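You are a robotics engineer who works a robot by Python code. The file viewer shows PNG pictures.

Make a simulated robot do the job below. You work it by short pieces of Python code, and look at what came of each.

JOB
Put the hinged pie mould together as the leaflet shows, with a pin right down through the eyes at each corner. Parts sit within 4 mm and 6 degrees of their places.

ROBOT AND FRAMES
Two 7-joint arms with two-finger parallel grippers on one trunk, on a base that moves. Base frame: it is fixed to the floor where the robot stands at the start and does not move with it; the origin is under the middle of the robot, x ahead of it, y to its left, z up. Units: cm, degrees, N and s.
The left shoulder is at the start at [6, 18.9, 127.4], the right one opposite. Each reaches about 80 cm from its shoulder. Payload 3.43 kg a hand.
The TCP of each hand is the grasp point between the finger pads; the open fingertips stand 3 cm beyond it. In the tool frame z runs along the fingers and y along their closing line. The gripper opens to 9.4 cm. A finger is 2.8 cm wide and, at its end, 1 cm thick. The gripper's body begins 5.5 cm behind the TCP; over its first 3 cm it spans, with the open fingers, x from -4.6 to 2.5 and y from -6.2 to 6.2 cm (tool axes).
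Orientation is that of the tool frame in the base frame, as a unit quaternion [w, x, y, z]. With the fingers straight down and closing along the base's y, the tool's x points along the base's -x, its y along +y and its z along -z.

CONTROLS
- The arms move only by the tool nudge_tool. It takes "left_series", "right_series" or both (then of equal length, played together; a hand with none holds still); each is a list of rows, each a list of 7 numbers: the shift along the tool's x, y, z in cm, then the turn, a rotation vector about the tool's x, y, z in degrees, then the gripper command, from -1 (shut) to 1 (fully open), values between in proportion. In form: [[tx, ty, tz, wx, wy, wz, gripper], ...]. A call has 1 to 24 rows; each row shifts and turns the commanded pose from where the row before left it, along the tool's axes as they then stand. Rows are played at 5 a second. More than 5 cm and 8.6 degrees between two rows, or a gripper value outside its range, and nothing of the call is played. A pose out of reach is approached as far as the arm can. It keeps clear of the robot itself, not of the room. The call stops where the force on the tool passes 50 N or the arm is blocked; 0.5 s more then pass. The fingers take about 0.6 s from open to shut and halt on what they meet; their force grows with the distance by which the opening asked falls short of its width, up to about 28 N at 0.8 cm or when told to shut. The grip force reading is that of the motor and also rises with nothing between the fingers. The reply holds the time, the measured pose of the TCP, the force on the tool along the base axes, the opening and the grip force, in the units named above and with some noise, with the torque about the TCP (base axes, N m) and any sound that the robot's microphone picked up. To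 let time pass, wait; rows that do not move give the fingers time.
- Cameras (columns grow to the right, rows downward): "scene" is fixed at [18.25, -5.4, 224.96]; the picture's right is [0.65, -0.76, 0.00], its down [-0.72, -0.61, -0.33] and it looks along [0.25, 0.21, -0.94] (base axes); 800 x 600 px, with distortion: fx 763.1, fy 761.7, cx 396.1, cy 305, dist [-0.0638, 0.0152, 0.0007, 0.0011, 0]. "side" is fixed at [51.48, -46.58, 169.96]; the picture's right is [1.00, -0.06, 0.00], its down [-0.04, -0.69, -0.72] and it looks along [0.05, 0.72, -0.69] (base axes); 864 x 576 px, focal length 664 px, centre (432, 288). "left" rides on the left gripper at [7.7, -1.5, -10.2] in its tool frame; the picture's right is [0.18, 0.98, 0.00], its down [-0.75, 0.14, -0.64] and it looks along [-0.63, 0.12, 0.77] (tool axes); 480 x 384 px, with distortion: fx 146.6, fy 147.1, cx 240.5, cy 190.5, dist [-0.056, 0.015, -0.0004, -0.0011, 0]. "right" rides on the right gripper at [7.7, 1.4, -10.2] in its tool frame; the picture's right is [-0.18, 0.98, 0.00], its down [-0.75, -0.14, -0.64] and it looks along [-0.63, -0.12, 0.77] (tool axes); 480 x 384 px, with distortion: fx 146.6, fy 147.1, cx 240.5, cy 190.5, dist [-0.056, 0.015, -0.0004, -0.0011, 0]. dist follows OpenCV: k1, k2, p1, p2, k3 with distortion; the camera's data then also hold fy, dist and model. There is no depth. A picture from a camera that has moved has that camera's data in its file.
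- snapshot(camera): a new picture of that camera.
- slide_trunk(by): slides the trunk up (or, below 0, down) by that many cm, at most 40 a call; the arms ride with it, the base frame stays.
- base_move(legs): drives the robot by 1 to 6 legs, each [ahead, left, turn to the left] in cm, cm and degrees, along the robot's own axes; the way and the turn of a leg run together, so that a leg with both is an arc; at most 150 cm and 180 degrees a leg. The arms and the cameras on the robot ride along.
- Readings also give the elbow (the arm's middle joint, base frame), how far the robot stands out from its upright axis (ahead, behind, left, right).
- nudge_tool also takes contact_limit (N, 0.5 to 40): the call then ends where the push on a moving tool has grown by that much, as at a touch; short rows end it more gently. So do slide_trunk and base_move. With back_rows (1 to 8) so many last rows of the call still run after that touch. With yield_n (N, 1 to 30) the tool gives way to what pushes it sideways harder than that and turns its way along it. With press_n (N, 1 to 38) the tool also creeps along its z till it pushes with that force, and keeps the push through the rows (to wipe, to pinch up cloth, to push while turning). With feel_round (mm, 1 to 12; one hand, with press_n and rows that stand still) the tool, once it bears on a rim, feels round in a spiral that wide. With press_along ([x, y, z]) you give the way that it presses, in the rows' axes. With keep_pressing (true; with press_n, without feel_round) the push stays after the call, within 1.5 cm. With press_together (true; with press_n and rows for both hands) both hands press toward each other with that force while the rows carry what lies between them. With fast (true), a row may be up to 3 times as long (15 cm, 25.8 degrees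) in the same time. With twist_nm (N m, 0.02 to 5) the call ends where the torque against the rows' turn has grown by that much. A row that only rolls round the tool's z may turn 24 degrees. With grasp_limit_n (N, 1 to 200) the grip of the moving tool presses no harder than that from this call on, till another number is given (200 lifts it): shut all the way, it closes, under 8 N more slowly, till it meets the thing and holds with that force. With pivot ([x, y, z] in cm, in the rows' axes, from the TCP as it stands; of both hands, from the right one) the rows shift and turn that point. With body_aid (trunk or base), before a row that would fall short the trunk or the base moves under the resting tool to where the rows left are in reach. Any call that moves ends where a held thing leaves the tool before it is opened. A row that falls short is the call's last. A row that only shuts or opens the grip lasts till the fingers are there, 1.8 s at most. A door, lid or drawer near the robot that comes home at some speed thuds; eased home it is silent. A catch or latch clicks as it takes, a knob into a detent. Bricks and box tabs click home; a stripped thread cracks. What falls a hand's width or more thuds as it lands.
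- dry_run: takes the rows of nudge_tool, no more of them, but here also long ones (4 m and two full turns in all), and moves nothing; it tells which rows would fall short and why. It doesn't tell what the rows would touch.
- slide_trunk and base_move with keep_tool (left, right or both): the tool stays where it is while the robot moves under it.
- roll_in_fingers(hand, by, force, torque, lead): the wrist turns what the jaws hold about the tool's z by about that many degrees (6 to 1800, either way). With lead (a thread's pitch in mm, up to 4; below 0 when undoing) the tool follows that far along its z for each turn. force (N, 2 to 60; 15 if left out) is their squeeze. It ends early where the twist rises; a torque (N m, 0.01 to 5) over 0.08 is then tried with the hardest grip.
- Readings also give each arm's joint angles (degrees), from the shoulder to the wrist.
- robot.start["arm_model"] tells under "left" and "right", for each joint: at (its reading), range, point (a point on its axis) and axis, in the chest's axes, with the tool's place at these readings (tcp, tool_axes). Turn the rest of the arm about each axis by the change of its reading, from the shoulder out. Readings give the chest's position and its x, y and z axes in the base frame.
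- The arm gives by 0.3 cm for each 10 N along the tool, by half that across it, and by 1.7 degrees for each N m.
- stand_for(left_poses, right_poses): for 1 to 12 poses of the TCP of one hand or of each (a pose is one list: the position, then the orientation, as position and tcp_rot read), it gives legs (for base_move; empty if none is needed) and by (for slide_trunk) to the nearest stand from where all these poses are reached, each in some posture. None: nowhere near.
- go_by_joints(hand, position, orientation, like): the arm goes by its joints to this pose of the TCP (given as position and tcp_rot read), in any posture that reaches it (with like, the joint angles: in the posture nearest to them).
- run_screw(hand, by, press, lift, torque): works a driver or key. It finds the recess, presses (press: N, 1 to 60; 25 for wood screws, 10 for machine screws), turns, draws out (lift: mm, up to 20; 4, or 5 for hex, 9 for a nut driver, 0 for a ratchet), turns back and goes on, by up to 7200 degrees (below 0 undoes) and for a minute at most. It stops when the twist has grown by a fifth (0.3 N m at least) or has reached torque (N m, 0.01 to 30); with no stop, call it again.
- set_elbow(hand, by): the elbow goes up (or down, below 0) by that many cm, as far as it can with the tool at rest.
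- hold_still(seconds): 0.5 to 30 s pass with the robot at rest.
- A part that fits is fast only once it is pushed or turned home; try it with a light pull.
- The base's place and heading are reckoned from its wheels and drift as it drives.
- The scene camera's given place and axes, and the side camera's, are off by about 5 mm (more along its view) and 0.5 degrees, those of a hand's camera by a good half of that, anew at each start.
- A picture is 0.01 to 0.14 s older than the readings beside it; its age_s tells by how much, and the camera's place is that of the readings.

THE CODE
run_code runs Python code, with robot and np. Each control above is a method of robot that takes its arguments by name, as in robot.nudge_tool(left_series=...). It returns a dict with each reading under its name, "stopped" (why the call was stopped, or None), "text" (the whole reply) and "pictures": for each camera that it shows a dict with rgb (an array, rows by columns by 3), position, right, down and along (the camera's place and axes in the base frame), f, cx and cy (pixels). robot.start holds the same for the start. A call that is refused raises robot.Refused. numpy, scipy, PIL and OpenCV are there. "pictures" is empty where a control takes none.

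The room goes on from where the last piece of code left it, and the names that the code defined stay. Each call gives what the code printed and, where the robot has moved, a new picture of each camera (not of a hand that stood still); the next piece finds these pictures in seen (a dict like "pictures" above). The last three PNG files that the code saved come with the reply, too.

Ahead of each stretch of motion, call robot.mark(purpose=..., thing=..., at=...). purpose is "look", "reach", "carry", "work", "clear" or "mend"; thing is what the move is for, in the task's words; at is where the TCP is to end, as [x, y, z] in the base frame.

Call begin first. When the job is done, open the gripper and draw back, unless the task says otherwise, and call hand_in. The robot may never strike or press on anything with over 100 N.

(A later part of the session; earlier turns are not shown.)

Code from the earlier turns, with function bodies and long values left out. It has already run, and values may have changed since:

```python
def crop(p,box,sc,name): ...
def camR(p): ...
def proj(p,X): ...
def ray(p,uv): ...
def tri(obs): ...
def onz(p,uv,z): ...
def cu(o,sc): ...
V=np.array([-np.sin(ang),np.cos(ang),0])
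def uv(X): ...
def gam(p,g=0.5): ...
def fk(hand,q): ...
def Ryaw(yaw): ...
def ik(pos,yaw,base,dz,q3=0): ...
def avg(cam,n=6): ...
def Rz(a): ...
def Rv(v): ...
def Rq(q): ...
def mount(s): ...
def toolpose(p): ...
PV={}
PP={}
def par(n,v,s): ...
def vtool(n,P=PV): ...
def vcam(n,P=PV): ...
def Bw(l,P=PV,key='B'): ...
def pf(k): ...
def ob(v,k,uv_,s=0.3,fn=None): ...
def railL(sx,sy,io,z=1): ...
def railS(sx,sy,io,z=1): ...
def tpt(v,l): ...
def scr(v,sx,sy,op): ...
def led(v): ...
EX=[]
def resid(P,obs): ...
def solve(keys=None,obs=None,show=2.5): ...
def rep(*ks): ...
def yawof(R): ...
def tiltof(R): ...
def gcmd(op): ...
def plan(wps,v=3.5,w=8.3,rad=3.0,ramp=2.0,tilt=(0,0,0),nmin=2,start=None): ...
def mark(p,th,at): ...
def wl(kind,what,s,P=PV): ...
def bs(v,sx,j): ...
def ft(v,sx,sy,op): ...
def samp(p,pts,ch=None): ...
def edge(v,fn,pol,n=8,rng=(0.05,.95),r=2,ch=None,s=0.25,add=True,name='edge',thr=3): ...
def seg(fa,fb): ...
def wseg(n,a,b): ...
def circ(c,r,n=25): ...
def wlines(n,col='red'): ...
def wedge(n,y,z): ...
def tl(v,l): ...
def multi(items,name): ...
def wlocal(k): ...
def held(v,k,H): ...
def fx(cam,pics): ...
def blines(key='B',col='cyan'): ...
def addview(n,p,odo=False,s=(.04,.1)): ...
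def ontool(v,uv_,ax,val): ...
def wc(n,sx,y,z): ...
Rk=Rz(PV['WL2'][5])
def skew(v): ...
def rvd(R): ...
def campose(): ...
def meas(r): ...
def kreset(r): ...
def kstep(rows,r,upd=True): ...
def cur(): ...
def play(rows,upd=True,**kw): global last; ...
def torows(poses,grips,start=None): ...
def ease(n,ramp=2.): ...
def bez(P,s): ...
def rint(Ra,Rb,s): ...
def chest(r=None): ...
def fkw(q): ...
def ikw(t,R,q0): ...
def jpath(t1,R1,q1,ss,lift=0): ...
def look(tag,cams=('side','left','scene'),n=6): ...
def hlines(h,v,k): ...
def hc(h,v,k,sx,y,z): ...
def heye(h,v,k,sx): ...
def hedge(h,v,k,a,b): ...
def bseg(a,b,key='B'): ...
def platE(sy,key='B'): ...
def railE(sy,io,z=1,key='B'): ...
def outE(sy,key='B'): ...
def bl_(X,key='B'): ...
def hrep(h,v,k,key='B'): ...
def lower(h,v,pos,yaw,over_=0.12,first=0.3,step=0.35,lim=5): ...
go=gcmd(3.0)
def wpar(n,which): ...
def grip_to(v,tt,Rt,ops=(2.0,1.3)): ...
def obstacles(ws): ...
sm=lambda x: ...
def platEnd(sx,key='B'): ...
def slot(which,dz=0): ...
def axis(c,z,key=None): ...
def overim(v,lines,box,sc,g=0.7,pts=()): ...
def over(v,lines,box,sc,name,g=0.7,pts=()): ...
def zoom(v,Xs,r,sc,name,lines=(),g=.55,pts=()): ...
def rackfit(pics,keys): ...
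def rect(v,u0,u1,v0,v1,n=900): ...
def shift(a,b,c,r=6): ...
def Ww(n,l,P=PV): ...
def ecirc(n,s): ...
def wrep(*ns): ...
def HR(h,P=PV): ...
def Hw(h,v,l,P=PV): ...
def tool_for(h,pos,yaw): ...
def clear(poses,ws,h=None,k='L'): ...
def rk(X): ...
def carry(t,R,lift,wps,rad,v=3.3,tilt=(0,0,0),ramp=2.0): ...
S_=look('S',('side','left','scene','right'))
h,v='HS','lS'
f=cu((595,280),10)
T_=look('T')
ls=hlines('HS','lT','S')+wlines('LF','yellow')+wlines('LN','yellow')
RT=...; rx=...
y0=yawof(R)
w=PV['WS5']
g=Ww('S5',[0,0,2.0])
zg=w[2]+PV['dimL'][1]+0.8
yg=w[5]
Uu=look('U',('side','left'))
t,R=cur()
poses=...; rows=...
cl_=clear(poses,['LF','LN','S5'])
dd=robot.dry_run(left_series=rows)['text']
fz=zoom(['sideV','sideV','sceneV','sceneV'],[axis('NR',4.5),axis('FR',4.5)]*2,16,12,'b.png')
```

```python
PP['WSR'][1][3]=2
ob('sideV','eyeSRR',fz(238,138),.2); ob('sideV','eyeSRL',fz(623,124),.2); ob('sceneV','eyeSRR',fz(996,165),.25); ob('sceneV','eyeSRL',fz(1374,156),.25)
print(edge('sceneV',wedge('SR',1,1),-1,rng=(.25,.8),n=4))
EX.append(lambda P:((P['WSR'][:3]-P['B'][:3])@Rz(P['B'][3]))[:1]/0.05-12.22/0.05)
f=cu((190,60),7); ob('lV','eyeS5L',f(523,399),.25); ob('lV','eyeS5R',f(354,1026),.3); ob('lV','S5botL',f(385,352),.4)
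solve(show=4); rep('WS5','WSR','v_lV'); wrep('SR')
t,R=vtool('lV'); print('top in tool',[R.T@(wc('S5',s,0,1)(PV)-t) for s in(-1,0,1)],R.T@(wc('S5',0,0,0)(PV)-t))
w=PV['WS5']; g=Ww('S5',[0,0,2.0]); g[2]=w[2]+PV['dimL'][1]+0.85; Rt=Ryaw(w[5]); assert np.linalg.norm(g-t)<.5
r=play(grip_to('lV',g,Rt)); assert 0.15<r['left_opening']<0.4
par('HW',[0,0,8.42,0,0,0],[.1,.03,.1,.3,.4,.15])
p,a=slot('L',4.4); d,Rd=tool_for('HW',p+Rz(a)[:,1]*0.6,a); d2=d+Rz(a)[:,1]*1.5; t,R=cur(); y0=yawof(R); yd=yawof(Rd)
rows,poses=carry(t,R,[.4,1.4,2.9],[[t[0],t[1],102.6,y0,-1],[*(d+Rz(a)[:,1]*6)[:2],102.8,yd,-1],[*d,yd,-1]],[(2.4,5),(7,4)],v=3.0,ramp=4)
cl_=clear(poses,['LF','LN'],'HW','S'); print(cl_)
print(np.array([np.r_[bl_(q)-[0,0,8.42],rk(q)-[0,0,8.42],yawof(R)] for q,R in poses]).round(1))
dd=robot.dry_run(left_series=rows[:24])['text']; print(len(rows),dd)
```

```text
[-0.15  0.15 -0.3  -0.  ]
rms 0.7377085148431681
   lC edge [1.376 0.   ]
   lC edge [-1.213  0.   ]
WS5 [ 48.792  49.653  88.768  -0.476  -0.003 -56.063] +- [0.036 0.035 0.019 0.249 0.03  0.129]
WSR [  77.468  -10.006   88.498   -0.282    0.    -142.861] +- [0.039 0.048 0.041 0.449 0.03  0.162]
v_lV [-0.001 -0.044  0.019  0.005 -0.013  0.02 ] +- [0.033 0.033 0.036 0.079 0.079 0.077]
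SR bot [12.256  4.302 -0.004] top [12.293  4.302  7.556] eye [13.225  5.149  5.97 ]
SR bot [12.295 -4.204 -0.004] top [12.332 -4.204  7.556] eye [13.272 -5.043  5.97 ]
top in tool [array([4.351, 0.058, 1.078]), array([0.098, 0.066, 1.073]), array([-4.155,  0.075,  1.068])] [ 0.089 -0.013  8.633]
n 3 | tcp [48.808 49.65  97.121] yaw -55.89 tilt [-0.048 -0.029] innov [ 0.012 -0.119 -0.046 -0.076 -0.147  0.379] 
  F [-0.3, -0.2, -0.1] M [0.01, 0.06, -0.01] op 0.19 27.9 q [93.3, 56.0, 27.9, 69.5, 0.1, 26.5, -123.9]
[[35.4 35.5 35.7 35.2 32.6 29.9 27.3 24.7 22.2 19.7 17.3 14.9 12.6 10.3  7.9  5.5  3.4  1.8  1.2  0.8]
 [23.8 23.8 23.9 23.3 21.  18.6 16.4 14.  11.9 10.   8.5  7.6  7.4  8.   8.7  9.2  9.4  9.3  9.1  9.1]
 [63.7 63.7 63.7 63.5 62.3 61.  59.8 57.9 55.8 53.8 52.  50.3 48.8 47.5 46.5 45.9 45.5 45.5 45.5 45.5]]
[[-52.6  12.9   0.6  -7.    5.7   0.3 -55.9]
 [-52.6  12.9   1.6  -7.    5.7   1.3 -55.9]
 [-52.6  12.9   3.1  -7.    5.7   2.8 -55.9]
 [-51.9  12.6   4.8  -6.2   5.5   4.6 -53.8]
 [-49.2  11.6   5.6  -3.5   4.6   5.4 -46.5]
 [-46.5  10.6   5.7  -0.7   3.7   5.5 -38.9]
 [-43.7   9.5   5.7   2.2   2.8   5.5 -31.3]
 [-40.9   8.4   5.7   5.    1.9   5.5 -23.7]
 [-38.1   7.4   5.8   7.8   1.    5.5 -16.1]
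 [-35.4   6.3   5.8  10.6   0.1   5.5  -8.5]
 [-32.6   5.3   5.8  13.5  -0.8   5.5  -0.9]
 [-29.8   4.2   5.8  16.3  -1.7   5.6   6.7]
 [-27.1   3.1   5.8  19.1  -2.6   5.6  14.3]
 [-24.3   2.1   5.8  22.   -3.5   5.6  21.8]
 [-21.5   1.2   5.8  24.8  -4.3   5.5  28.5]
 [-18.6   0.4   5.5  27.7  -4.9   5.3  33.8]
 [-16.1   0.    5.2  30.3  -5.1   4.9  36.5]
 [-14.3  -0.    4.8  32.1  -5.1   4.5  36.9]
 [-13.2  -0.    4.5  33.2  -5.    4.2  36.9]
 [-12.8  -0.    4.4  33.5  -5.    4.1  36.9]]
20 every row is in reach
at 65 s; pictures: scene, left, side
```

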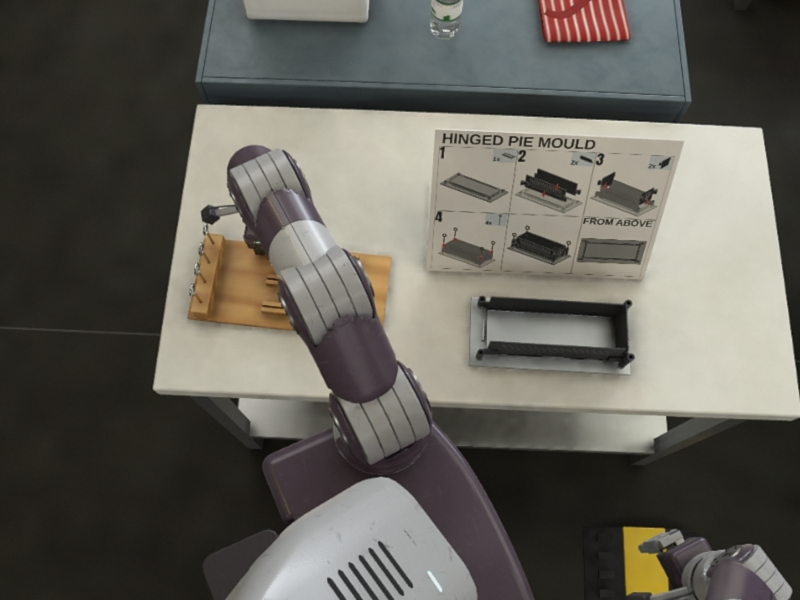

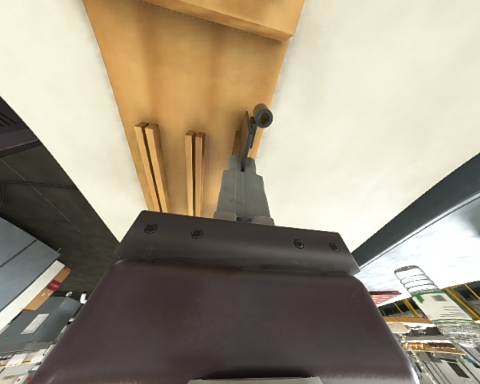

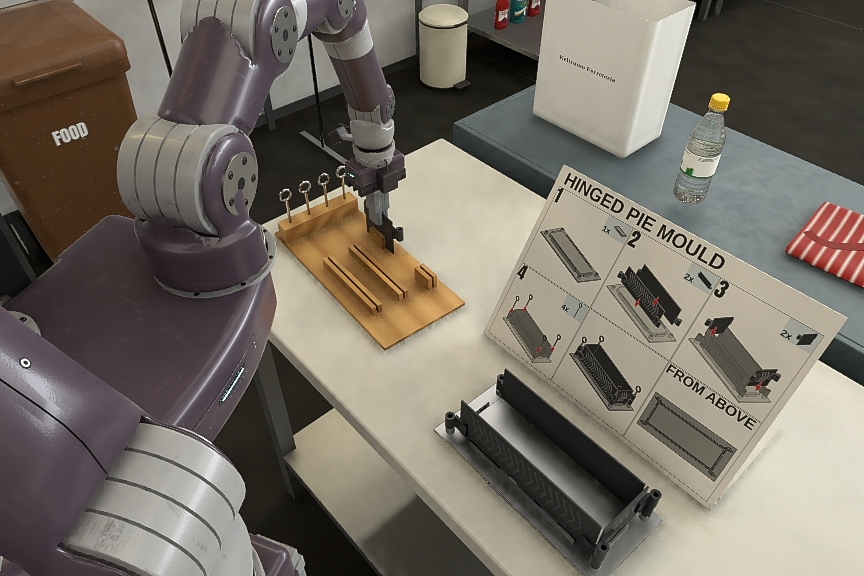

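```python
mark('carry','second short wall',slot('L',8.4)[0]); play(rows)
W_=look('W',('side','left','scene','right'))
ls=hlines('HW','lW','S')+blines()+wlines('LF','yellow')+wlines('LN','yellow')
over('lW',ls,(175,70,305,190),10,'a.png',g=.7); over('sideW',ls,(430,335,530,440),12,'b.png')
over('lW',wlines('SR')+blines()+wlines('LF','yellow')+wlines('LN','yellow'),(0,10,300,215),5,'c.png',g=.7)
```

```text
n 20 | tcp [ 62.316   9.974 101.276] yaw 36.76 tilt [-0.041  0.059] innov [-0.063 -0.082 -0.059 -0.083  0.1   -0.197] 
  F [0.6, 0.0, -0.1] M [0.03, 0.0, -0.03] op 0.19 28.3 q [28.7, 28.6, 44.6, 100.4, 0.7, 6.6, 32.5]
at 69 s; pictures: scene, left, side, a.png, b.png, c.png
```

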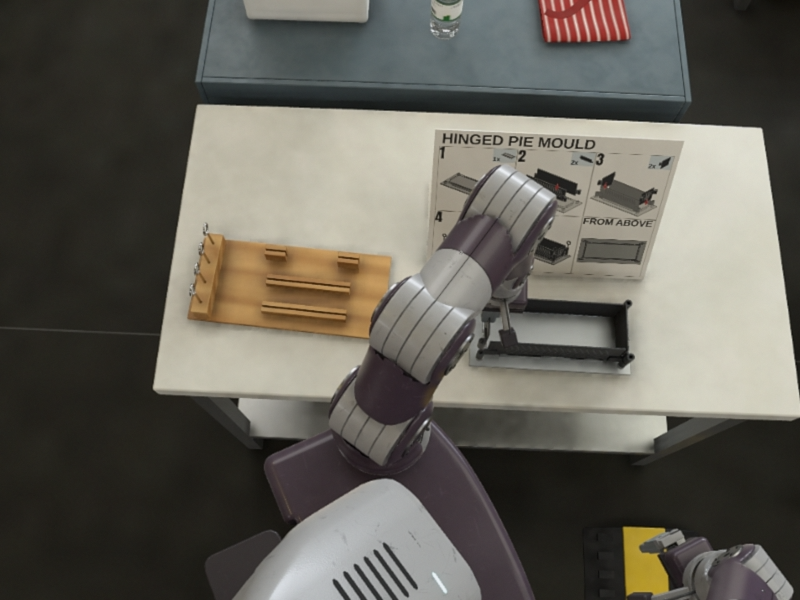

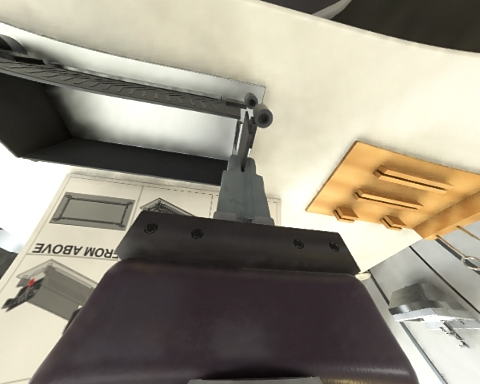

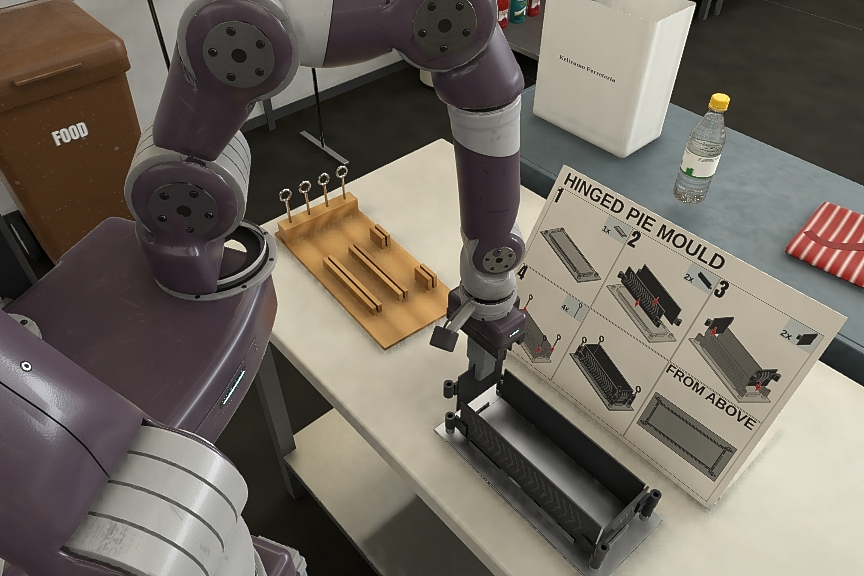

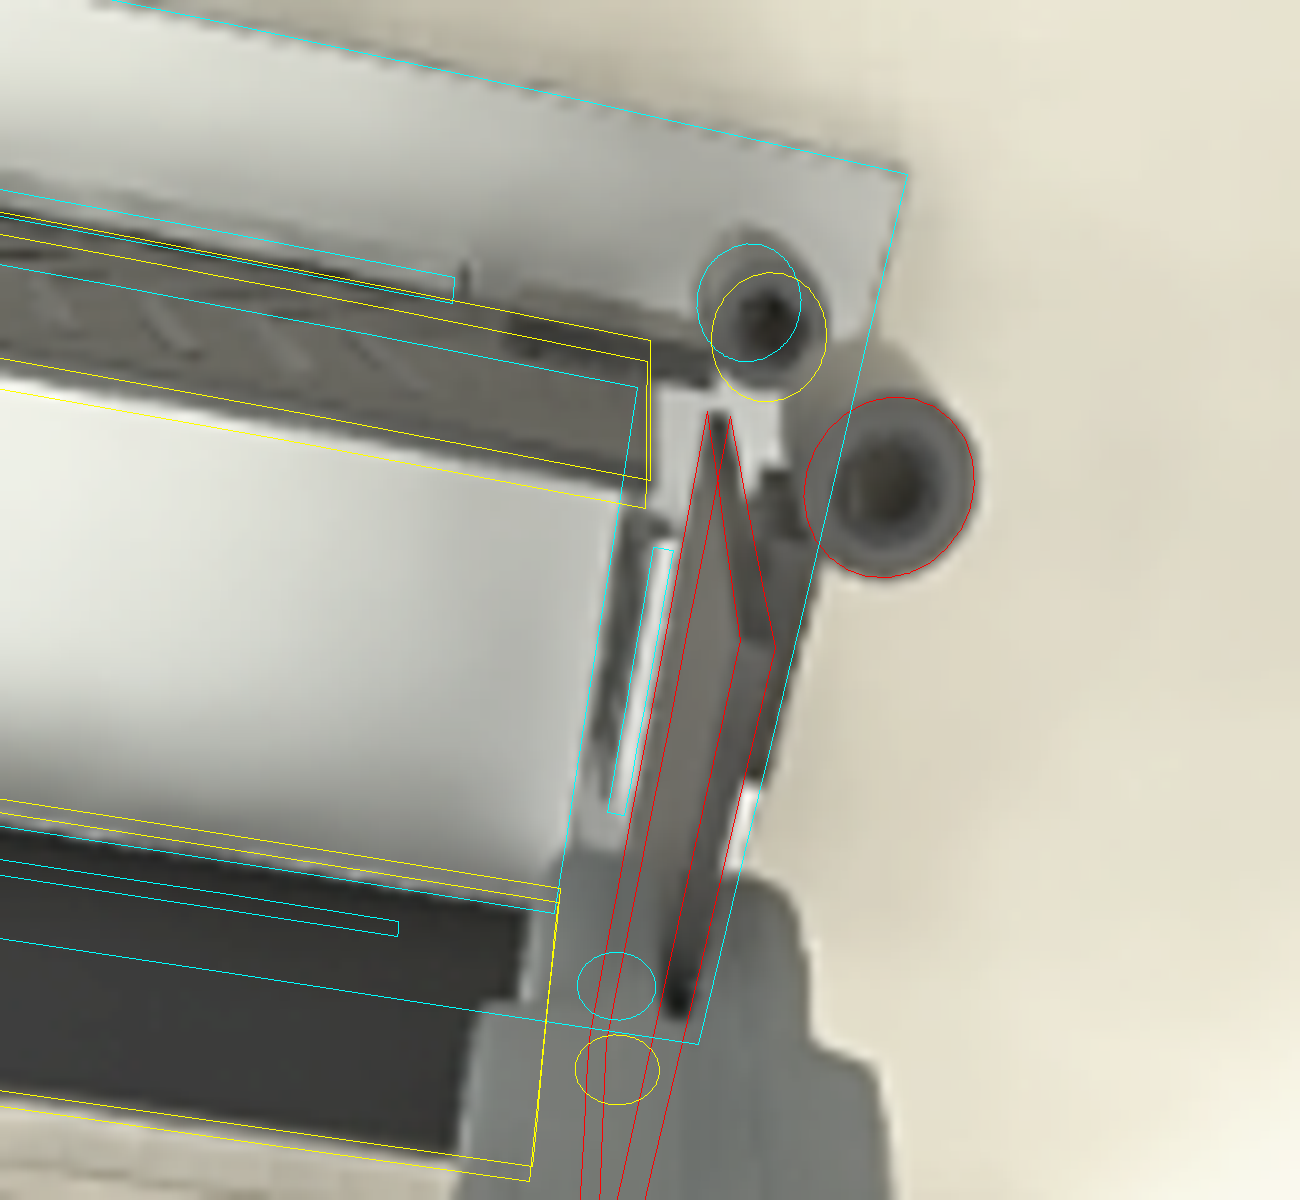

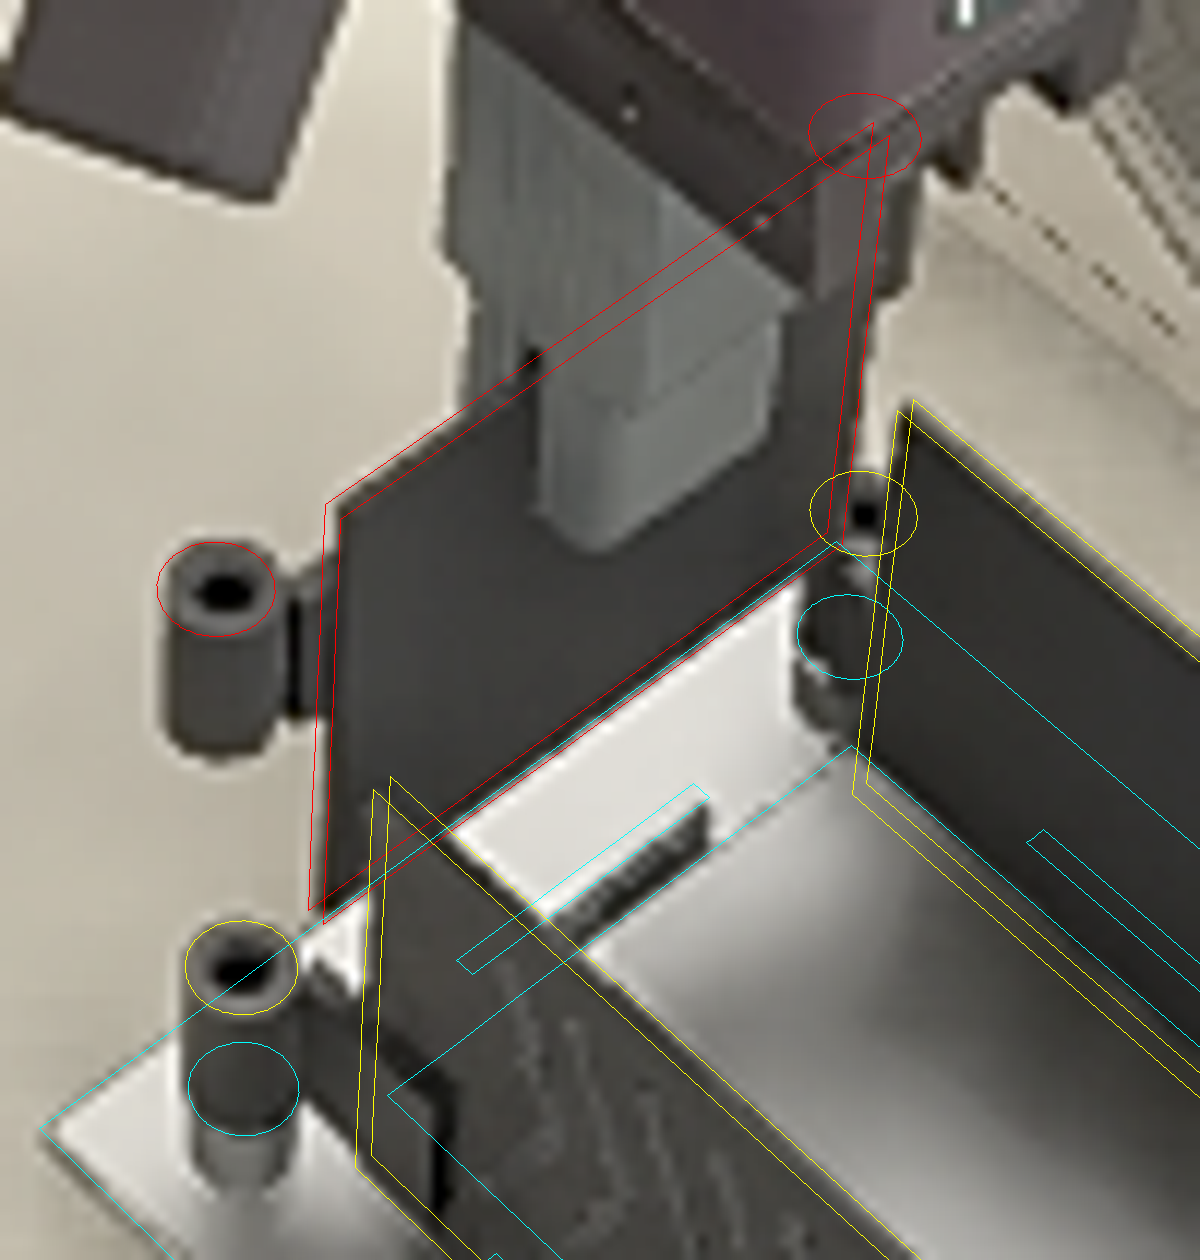

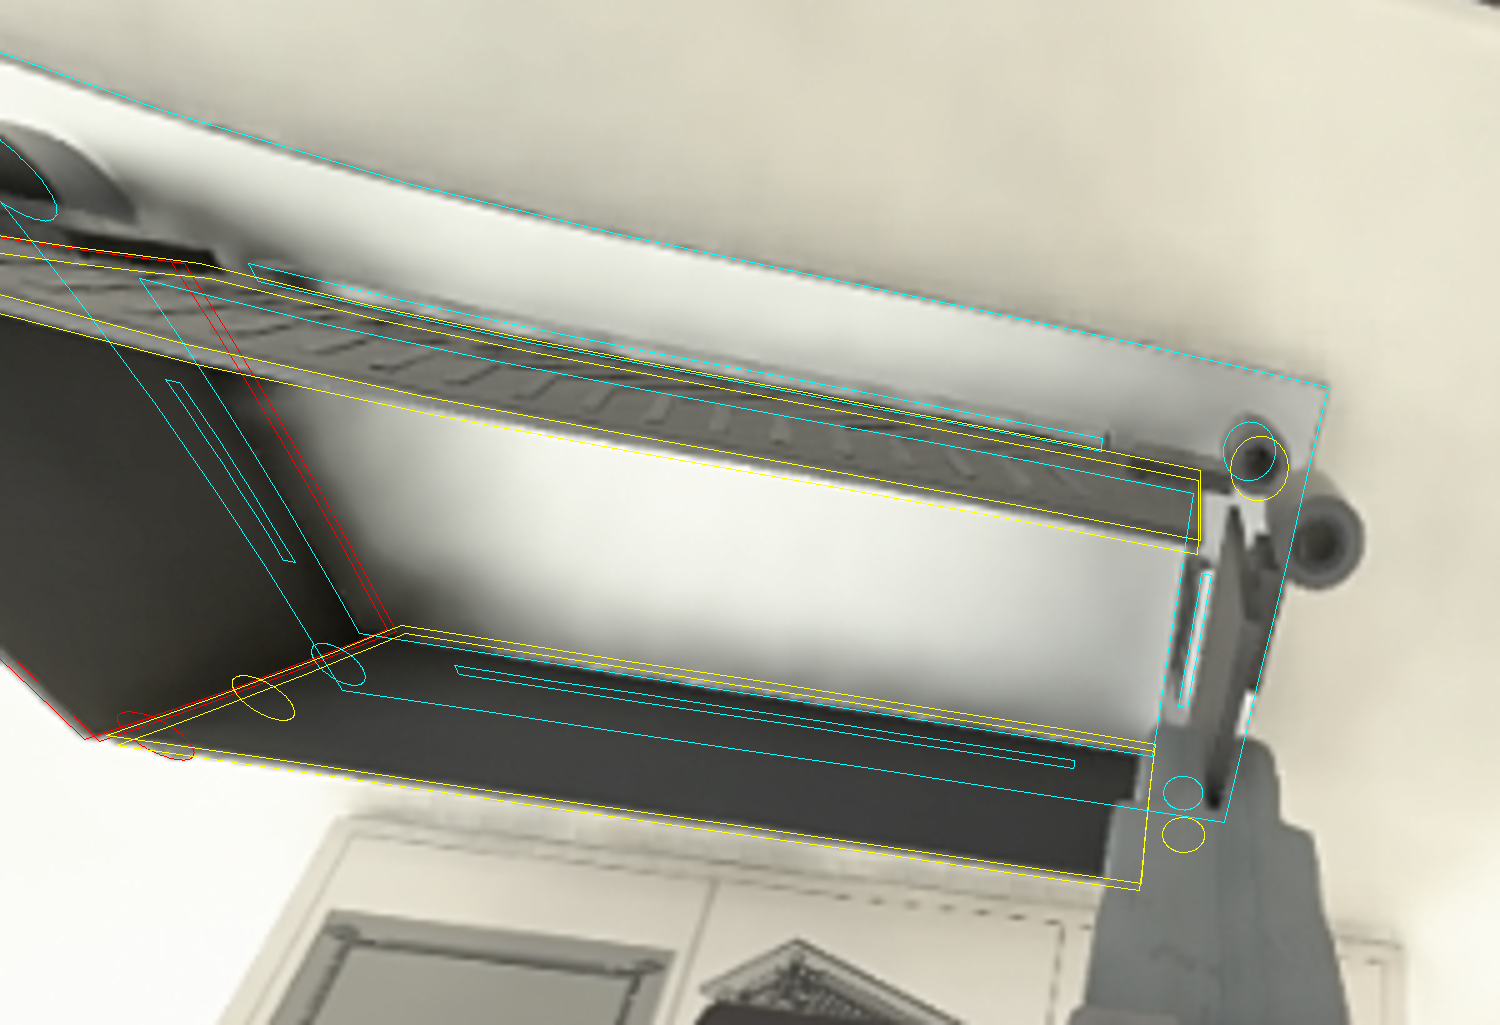

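```python
h,v='HW','lW'
f=cu((175,70),10); ob(v,'e',f(893,488),.25,heye(h,v,'S',-1)); ob(v,'e',f(719,413),.3,hc(h,v,'S',-1,0,0)); ob(v,'e',f(758,641),.4,hc(h,v,'S',-1,0,1)); ob(v,'eyeLNR',f(772,326),.25); ob(v,'c',f(651,495),.3,wc('LN',1,-1,1))
f=cu((430,335),12); ob('sideW','e',f(223,592),.2,heye(h,v,'S',-1)); ob('sideW','e',f(328,921),.4,hc(h,v,'S',-1,-1,0))
print(edge(v,wedge('LN',-1,1),1,rng=(.45,.95),r=2.5)); print(edge(v,wedge('LF',1,1),-1,rng=(.1,.8),n=5))
print(edge('sideW',hedge(h,v,'S',(-1,-1,0),(1,-1,0)),1,rng=(.35,.8),n=4)); print(edge('sideW',hedge(h,v,'S',(1,-1,0),(1,-1,1)),1,rng=(.3,.55),n=3)); print(edge('sideW',hedge(h,v,'S',(-1,1,0),(-1,1,1)),-1,rng=(.1,.4),n=3)); print(edge('sideW',hedge(h,v,'S',(-1,1,1),(1,1,1)),-1,rng=(.05,.18),n=2))
print(edge(v,hedge(h,v,'S',(-1,-1,0),(1,-1,0)),1,rng=(.04,.5),n=5,r=1.2))
solve(show=4); rep('HW','v_lW','B'); hrep(h,v,'S'); wrep('LF','LN','SR'); print(bl_(slot('L')[0])); rep('plat','rs','wt')
```

```text
[-1.   -1.   -1.2  -1.05 -1.2  -1.3  -1.3  -1.3 ]
[0.75 0.7  0.7  0.3  0.25]
[-0.05 -0.1  -0.05 -0.05]
[0.55 0.3  0.65]
[0.4  0.85 0.8 ]
[0.4 0.4]
[-0.05  0.05  0.4   0.35  0.15]
rms 0.7249889814233677
   lC edge [1.364 0.   ]
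   lC edge [-1.211  0.   ]
HW [-0.006 -0.005  8.424 -0.011 -0.169 -0.001] +- [0.029 0.015 0.056 0.149 0.197 0.121]
v_lW [ 0.073  0.024  0.004  0.092 -0.001 -0.035] +- [0.021 0.025 0.03  0.073 0.072 0.059]
B [ 70.057  -0.222  88.499 -53.126] +- [0.02  0.022 0.039 0.044]
bottom [-12.792  -4.263   4.342] top [-12.781  -4.279  11.895] eye [-13.731  -5.118  10.308]
bottom [-12.764   4.24    4.361] top [-12.753   4.224  11.913] eye [-13.698   5.076  10.33 ]
LF bot [-12.003   4.216   0.006] top [-12.003   4.221   7.559] eye [-13.226   5.164   3.545]
LF bot [11.869  4.209  0.007] top [11.869  4.215  7.56 ] eye [13.093  5.157  3.545]
LN bot [11.825 -4.157  0.003] top [11.825 -4.154  7.555] eye [13.049 -5.1    3.542]
LN bot [-12.047  -4.167   0.002] top [-12.047  -4.164   7.555] eye [-13.27   -5.111   3.542]
SR bot [12.256  4.305 -0.004] top [12.293  4.305  7.549] eye [13.227  5.154  5.958]
SR bot [12.293 -4.198 -0.004] top [12.33  -4.198  7.549] eye [13.271 -5.04   5.958]
[-12.218   0.      0.   ]
plat [11.941  3.896  1.249] +- [0.016 0.012 0.036]
rs [ 1.989 12.503 12.778] +- [0.016 0.022 0.022]
wt [0.255] +- [0.008]
at 69 s; pictures: none, as the robot has not moved
```

```python
r=lower('HW','lW',Bw([-12.25,0.025,0]),PV['B'][3]+90,over_=0.15,first=0.4,step=.45,lim=4)
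X_=look('X')
ls=hlines('HW','lX','S')
over('lX',[],(175,70,305,190),8,'a.png',g=.7); over('sideX',ls,(430,345,530,450),10,'b.png')
hrep('HW','lX','S')
for k in ['baseNL','baseFR','eyeSRL','eyeSRR','LNtopL','LFtopR']:
    print(k,shift(W_['side'],X_['side'],proj(vcam('side'),pf(k)(PV))[0],4))
```

```text
shift [ 0.353 -0.38  -4.351] turn [-0.14   0.049  0.189]
n 13 | tcp [62.612  9.571 96.911] yaw 37.17 tilt [-0.123  0.224] innov None 
  F [-1.4, -0.5, -0.1] M [-0.05, -0.03, -0.06] op 0.19 28.3 q [27.9, 36.7, 46.1, 94.1, 1.9, 3.2, 32.4]
   > stopped in row 13 (left hand): the force on the tool changed by as much as was asked; the commanded pose now lies on the row's line, as far along as the tool got
bottom [-12.279  -4.361  -0.006] top [-12.273  -4.35    7.547] eye [-13.215  -5.203   5.963]
bottom [-12.323   4.142  -0.018] top [-12.317   4.153   7.535] eye [-13.268   4.991   5.948]
baseNL (array([-0.04,  0.  ]), 1.1)
baseFR (array([-0.03,  0.04]), 0.6)
eyeSRL (array([ 0.02, -0.01]), 0.7)
eyeSRR (array([0.01, 0.05]), 1.1)
LNtopL (array([0.09, 0.18]), 2.7)
LFtopR (array([ 0.04, -0.03]), 0.9)
at 73 s; pictures: scene, left, side, a.png, b.png
```

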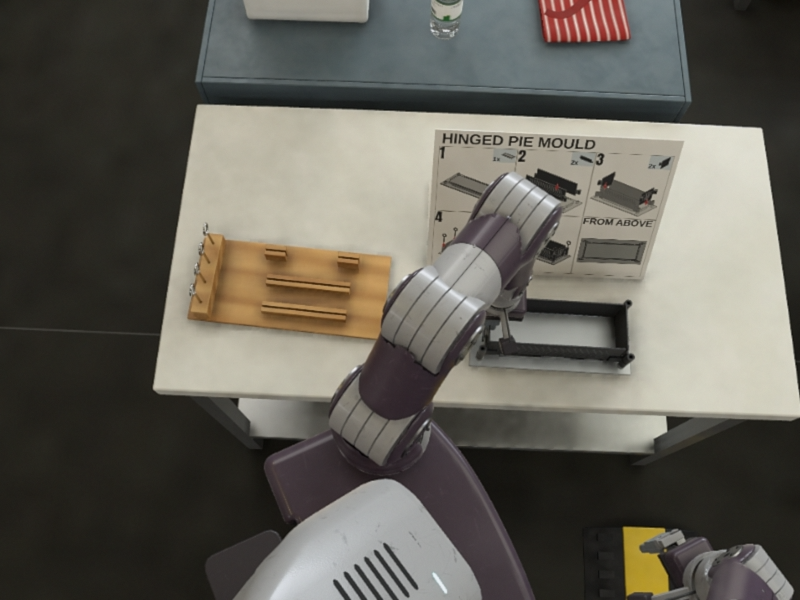

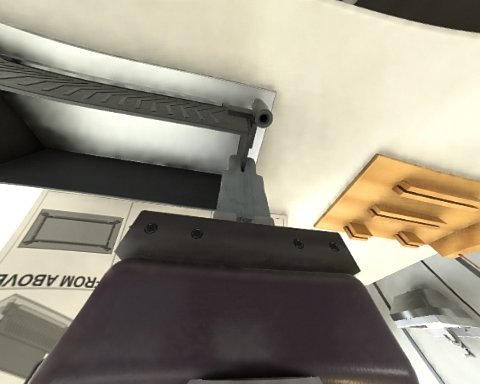

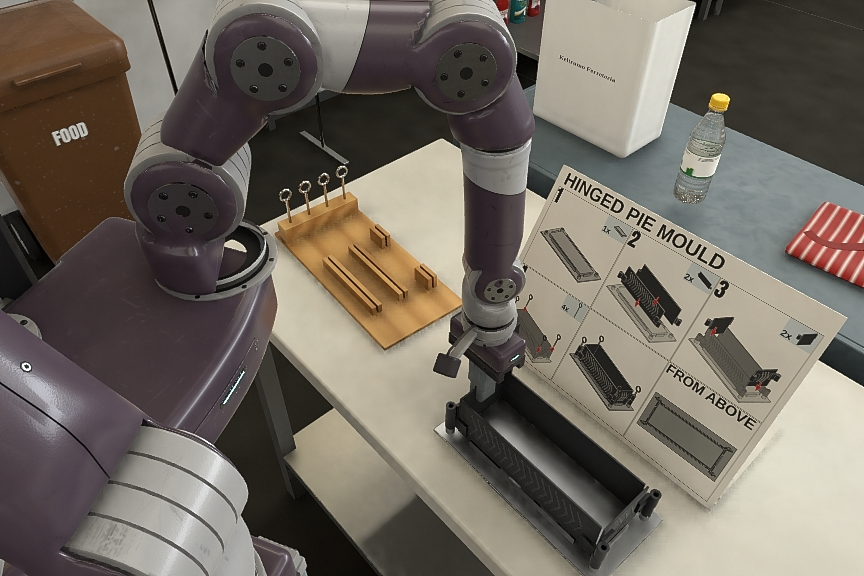

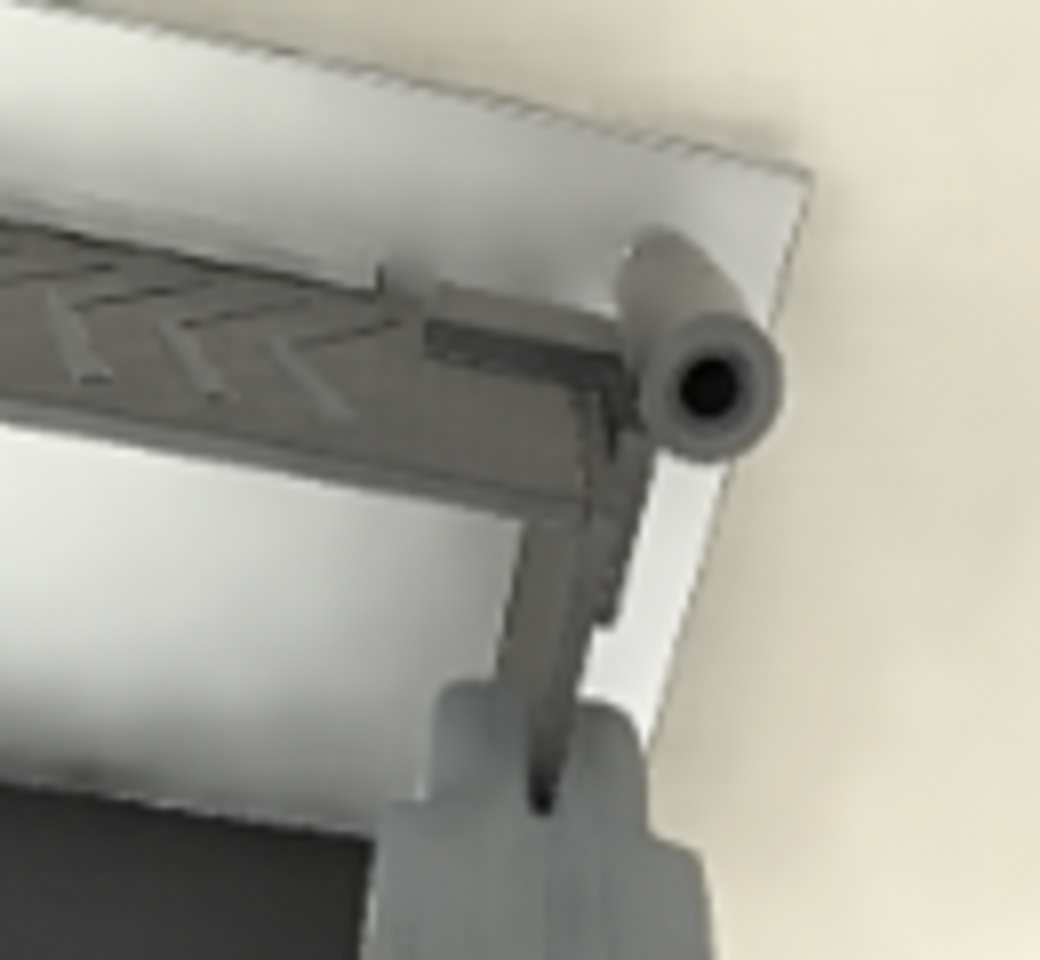

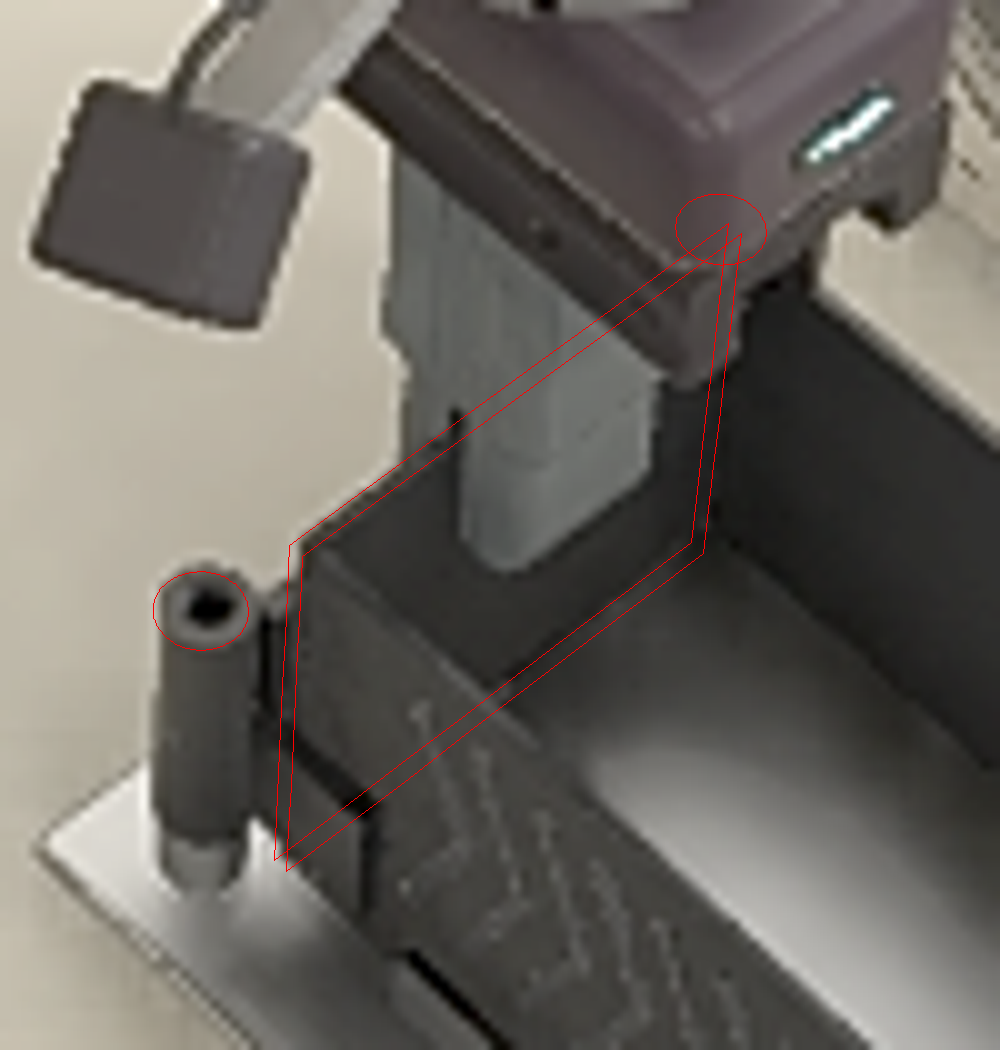

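```python
rx,RT=rackfit(X_,[('rackFR','scene'),('pin1b','scene'),('pin4b','scene'),('pin1b','side'),('pin4b','side'),('pin2b','side'),('pin3b','side')])
par('pd',[1.03,0.2,9.5],[.2,.05,1])  # ring radius, wire radius, ring centre to tip
def Pw(i,l,P=PV): x=P['P%d'%i]; return x[:3]+np.asarray(l,float)@(Rz(x[5])@Rv([x[3],x[4],0])).T
def ring(r,n=37,y=0): a=np.linspace(0,2*np.pi,n); return np.stack([r*np.sin(a),y+0*a,-r*np.cos(a)],1)
def plocal(L=None): d=PV['pd']; return [ring(d[0]),np.array([[0,0,-d[0]],[0,0,-(L or d[2])]])]
for i in range(1,5):
    c=RT(PV['p_pin%dr'%i]); b=RT(PV['p_pin%db'%i]); print(i,c,b,rk(c),rk(b)); par('P%d'%i,[*c,0,0,PV['WL2'][5]+rx[2]+90],[.2,.2,.2,.7,.7,1.5])
ls=[Pw(i,l) for i in range(1,5) for l in plocal(6.3)]
over('sideX',ls,(270,158,365,235),14,'a.png'); over('sceneX',ls,(180,215,230,310),12,'b.png')
```

```text
rackFR scene [ 0.52 -1.42] 1.9
pin1b scene [ 0.71 -0.3 ] 1.1
pin4b scene [ 0.26 -0.36] 1.7
pin1b side [0.66 0.27] 3.1
pin4b side [ 0.56 -0.06] 2.5
pin2b side [0.66 0.16] 3.5
pin3b side [0.6  0.13] 3.4
rack [0.221 0.035 0.381] 0.05489916622106859
1 [32.087 52.8   98.274] [32.043 52.779 91.86 ] [-18.86   -6.423   9.51 ] [-18.868  -6.471   3.096]
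2 [35.406 55.052 98.322] [35.384 55.018 91.871] [-18.891  -2.412   9.558] [-18.874  -2.45    3.107]
3 [38.723 57.404 98.2  ] [38.692 57.231 91.912] [-19.005   1.652   9.436] [-18.879   1.531   3.148]
4 [42.078 59.516 98.288] [41.995 59.392 91.957] [-18.899   5.616   9.524] [-18.842   5.478   3.192]
at 73 s; pictures: a.png, b.png
```

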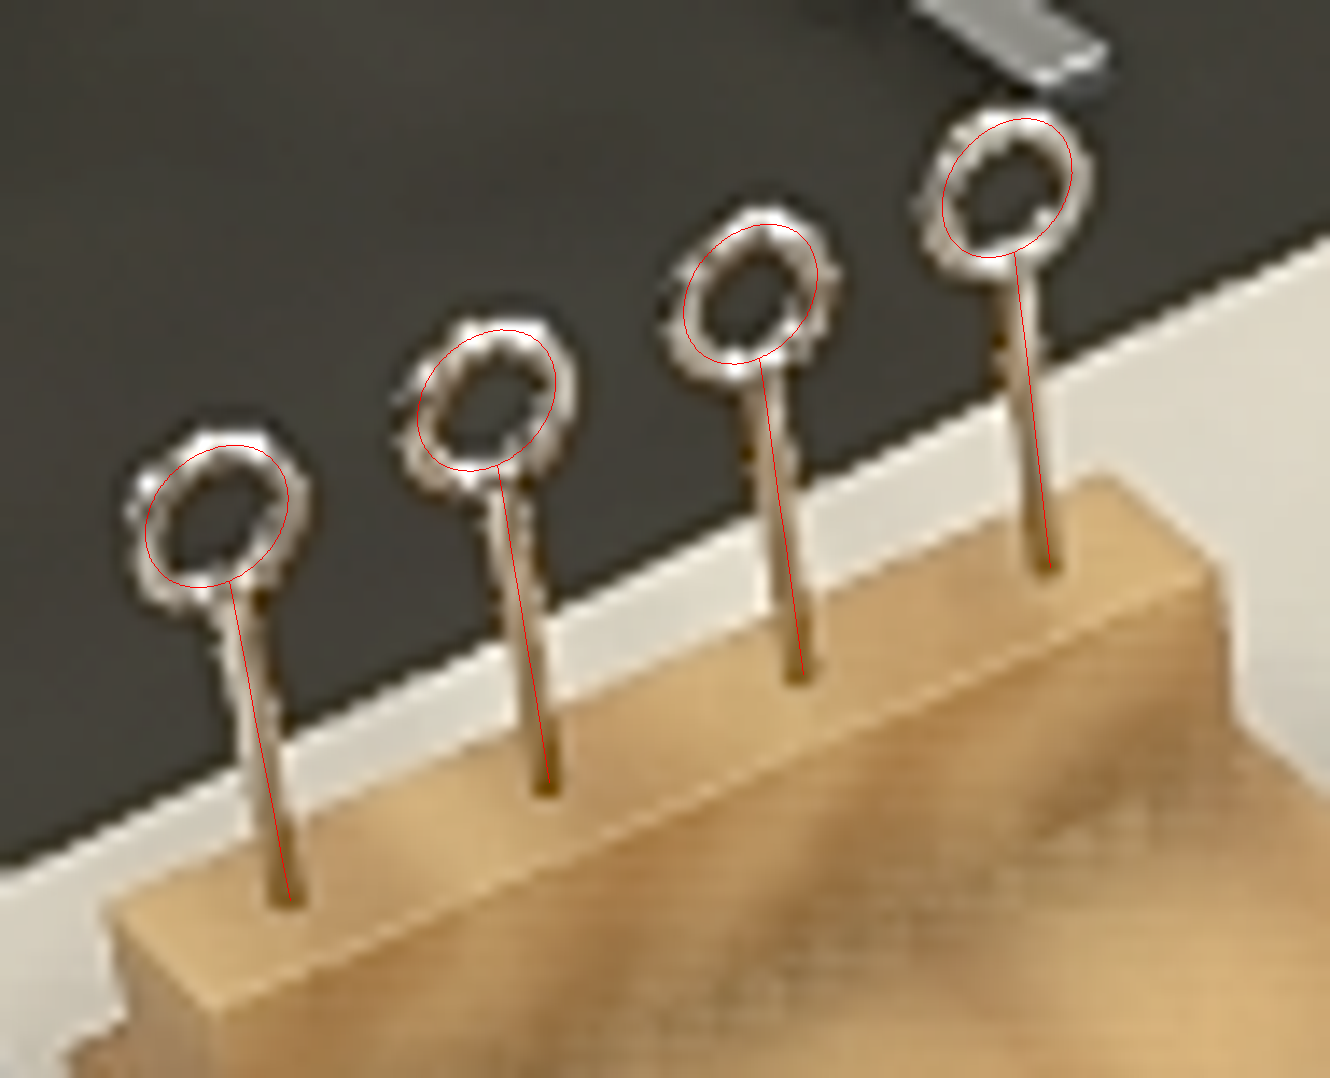

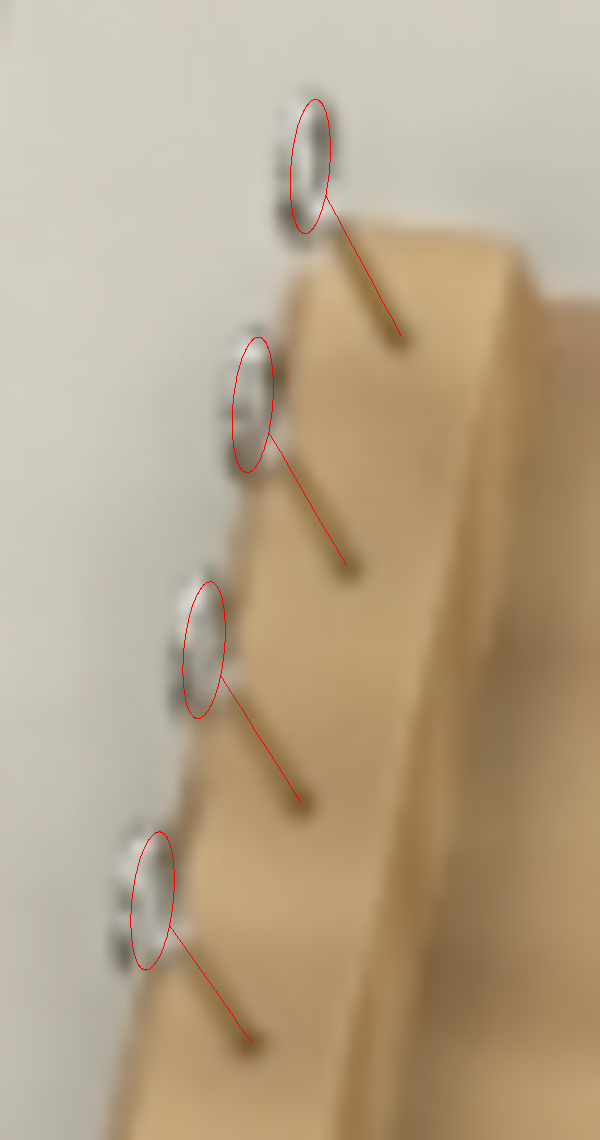

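```python
PV['pd'][:2]=[1.1,.22]; gp=gcmd(2.6)
def reach_pin(i,lift,zt=104.6,via=None):
    t,R=cur(); y0=yawof(R); x=PV['P%d'%i]; yg=x[5]; g=x[:3]+[0,0,1.85]; dirn=(g-t)*[1,1,0]; dirn/=np.linalg.norm(dirn)
    wps=[[*(t+dirn*5)[:2],zt,y0+(yg-y0)*.07,gp]]+(via or [])+[[g[0],g[1],zt+.6,yg,gp],[*g,yg,gp]]
    return carry(t,R,lift,wps,[(5,5)]+[8]*len(via or [])+[(4,2.0)],v=4.2,ramp=3.5)
t,R=cur(); mark('clear','second short wall',t+[0,0,4]); play([[0]*6+[gp]])
rows,poses=reach_pin(1,[.6,2.0,3.7])
print(np.array([rk(q)-rk(PV['P1'][:3]) for q,R in poses[-6:]]).round(1))
dd=robot.dry_run(left_series=rows)['text']; print(len(rows),dd); assert 'every row' in dd
def pin_ok(i,poses):
    P_=np.array([rk(q)-rk(PV['P%d'%i][:3]) for q,R in poses]); D_=np.vstack([np.linspace(a,b,20) for a,b in zip(P_[:-1],P_[1:])])
    m=(np.abs(D_[:,0])>0.5)&(np.abs(D_[:,0])<4); return (D_[m,2]-3-1.32).min()
print(pin_ok(1,poses)); assert pin_ok(1,poses)>0.5
mark('reach','first pin',poses[-1][0]); play(rows)
Y_=look('Y'); wpar('SL','L'); PP['WSL'][1][3]=2
ls=[Pw(i,l) for i in range(1,5) for l in plocal(6.3)]
over('lY',ls,(190,100,300,230),9,'a.png'); over('sideY',ls,(255,150,365,235),10,'c.png')
fz=zoom(['sideY','sideY','sceneY','sceneY'],[axis('NL',4.5),axis('FL',4.5)]*2,16,12,'b.png')
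```

```text
n 1 | tcp [62.601  9.592 96.909] yaw 37.18 tilt [-0.139  0.295] innov [-0.022  0.042 -0.002 -0.03   0.141  0.012] 
  F [-0.5, 0.1, -0.1] M [-0.01, -0.02, -0.03] op 2.62 0.0 q [27.9, 36.8, 46.0, 94.2, 1.6, 3.3, 32.8]
   > left_mean force: [0.06, -0.25, 0.0]
[[9.6 0.3 6.8]
 [5.4 0.1 6.9]
 [1.3 0.  6.5]
 [0.  0.  4.2]
 [0.  0.  2.4]
 [0.  0.  1.8]]
19 every row is in reach
0.8820090105707019
n 19 | tcp [ 32.231  52.795 100.124] yaw 34.16 tilt [ 0.067 -0.159] innov [ 0.178 -0.009  0.002  0.104 -0.256  0.066] 
  F [0.3, 0.4, 0.2] M [0.0, 0.02, 0.02] op 2.62 0.0 q [115.0, 49.6, 30.2, 71.4, 0.4, 28.6, -56.0]
at 78 s; pictures: scene, left, side, a.png, c.png, b.png
```

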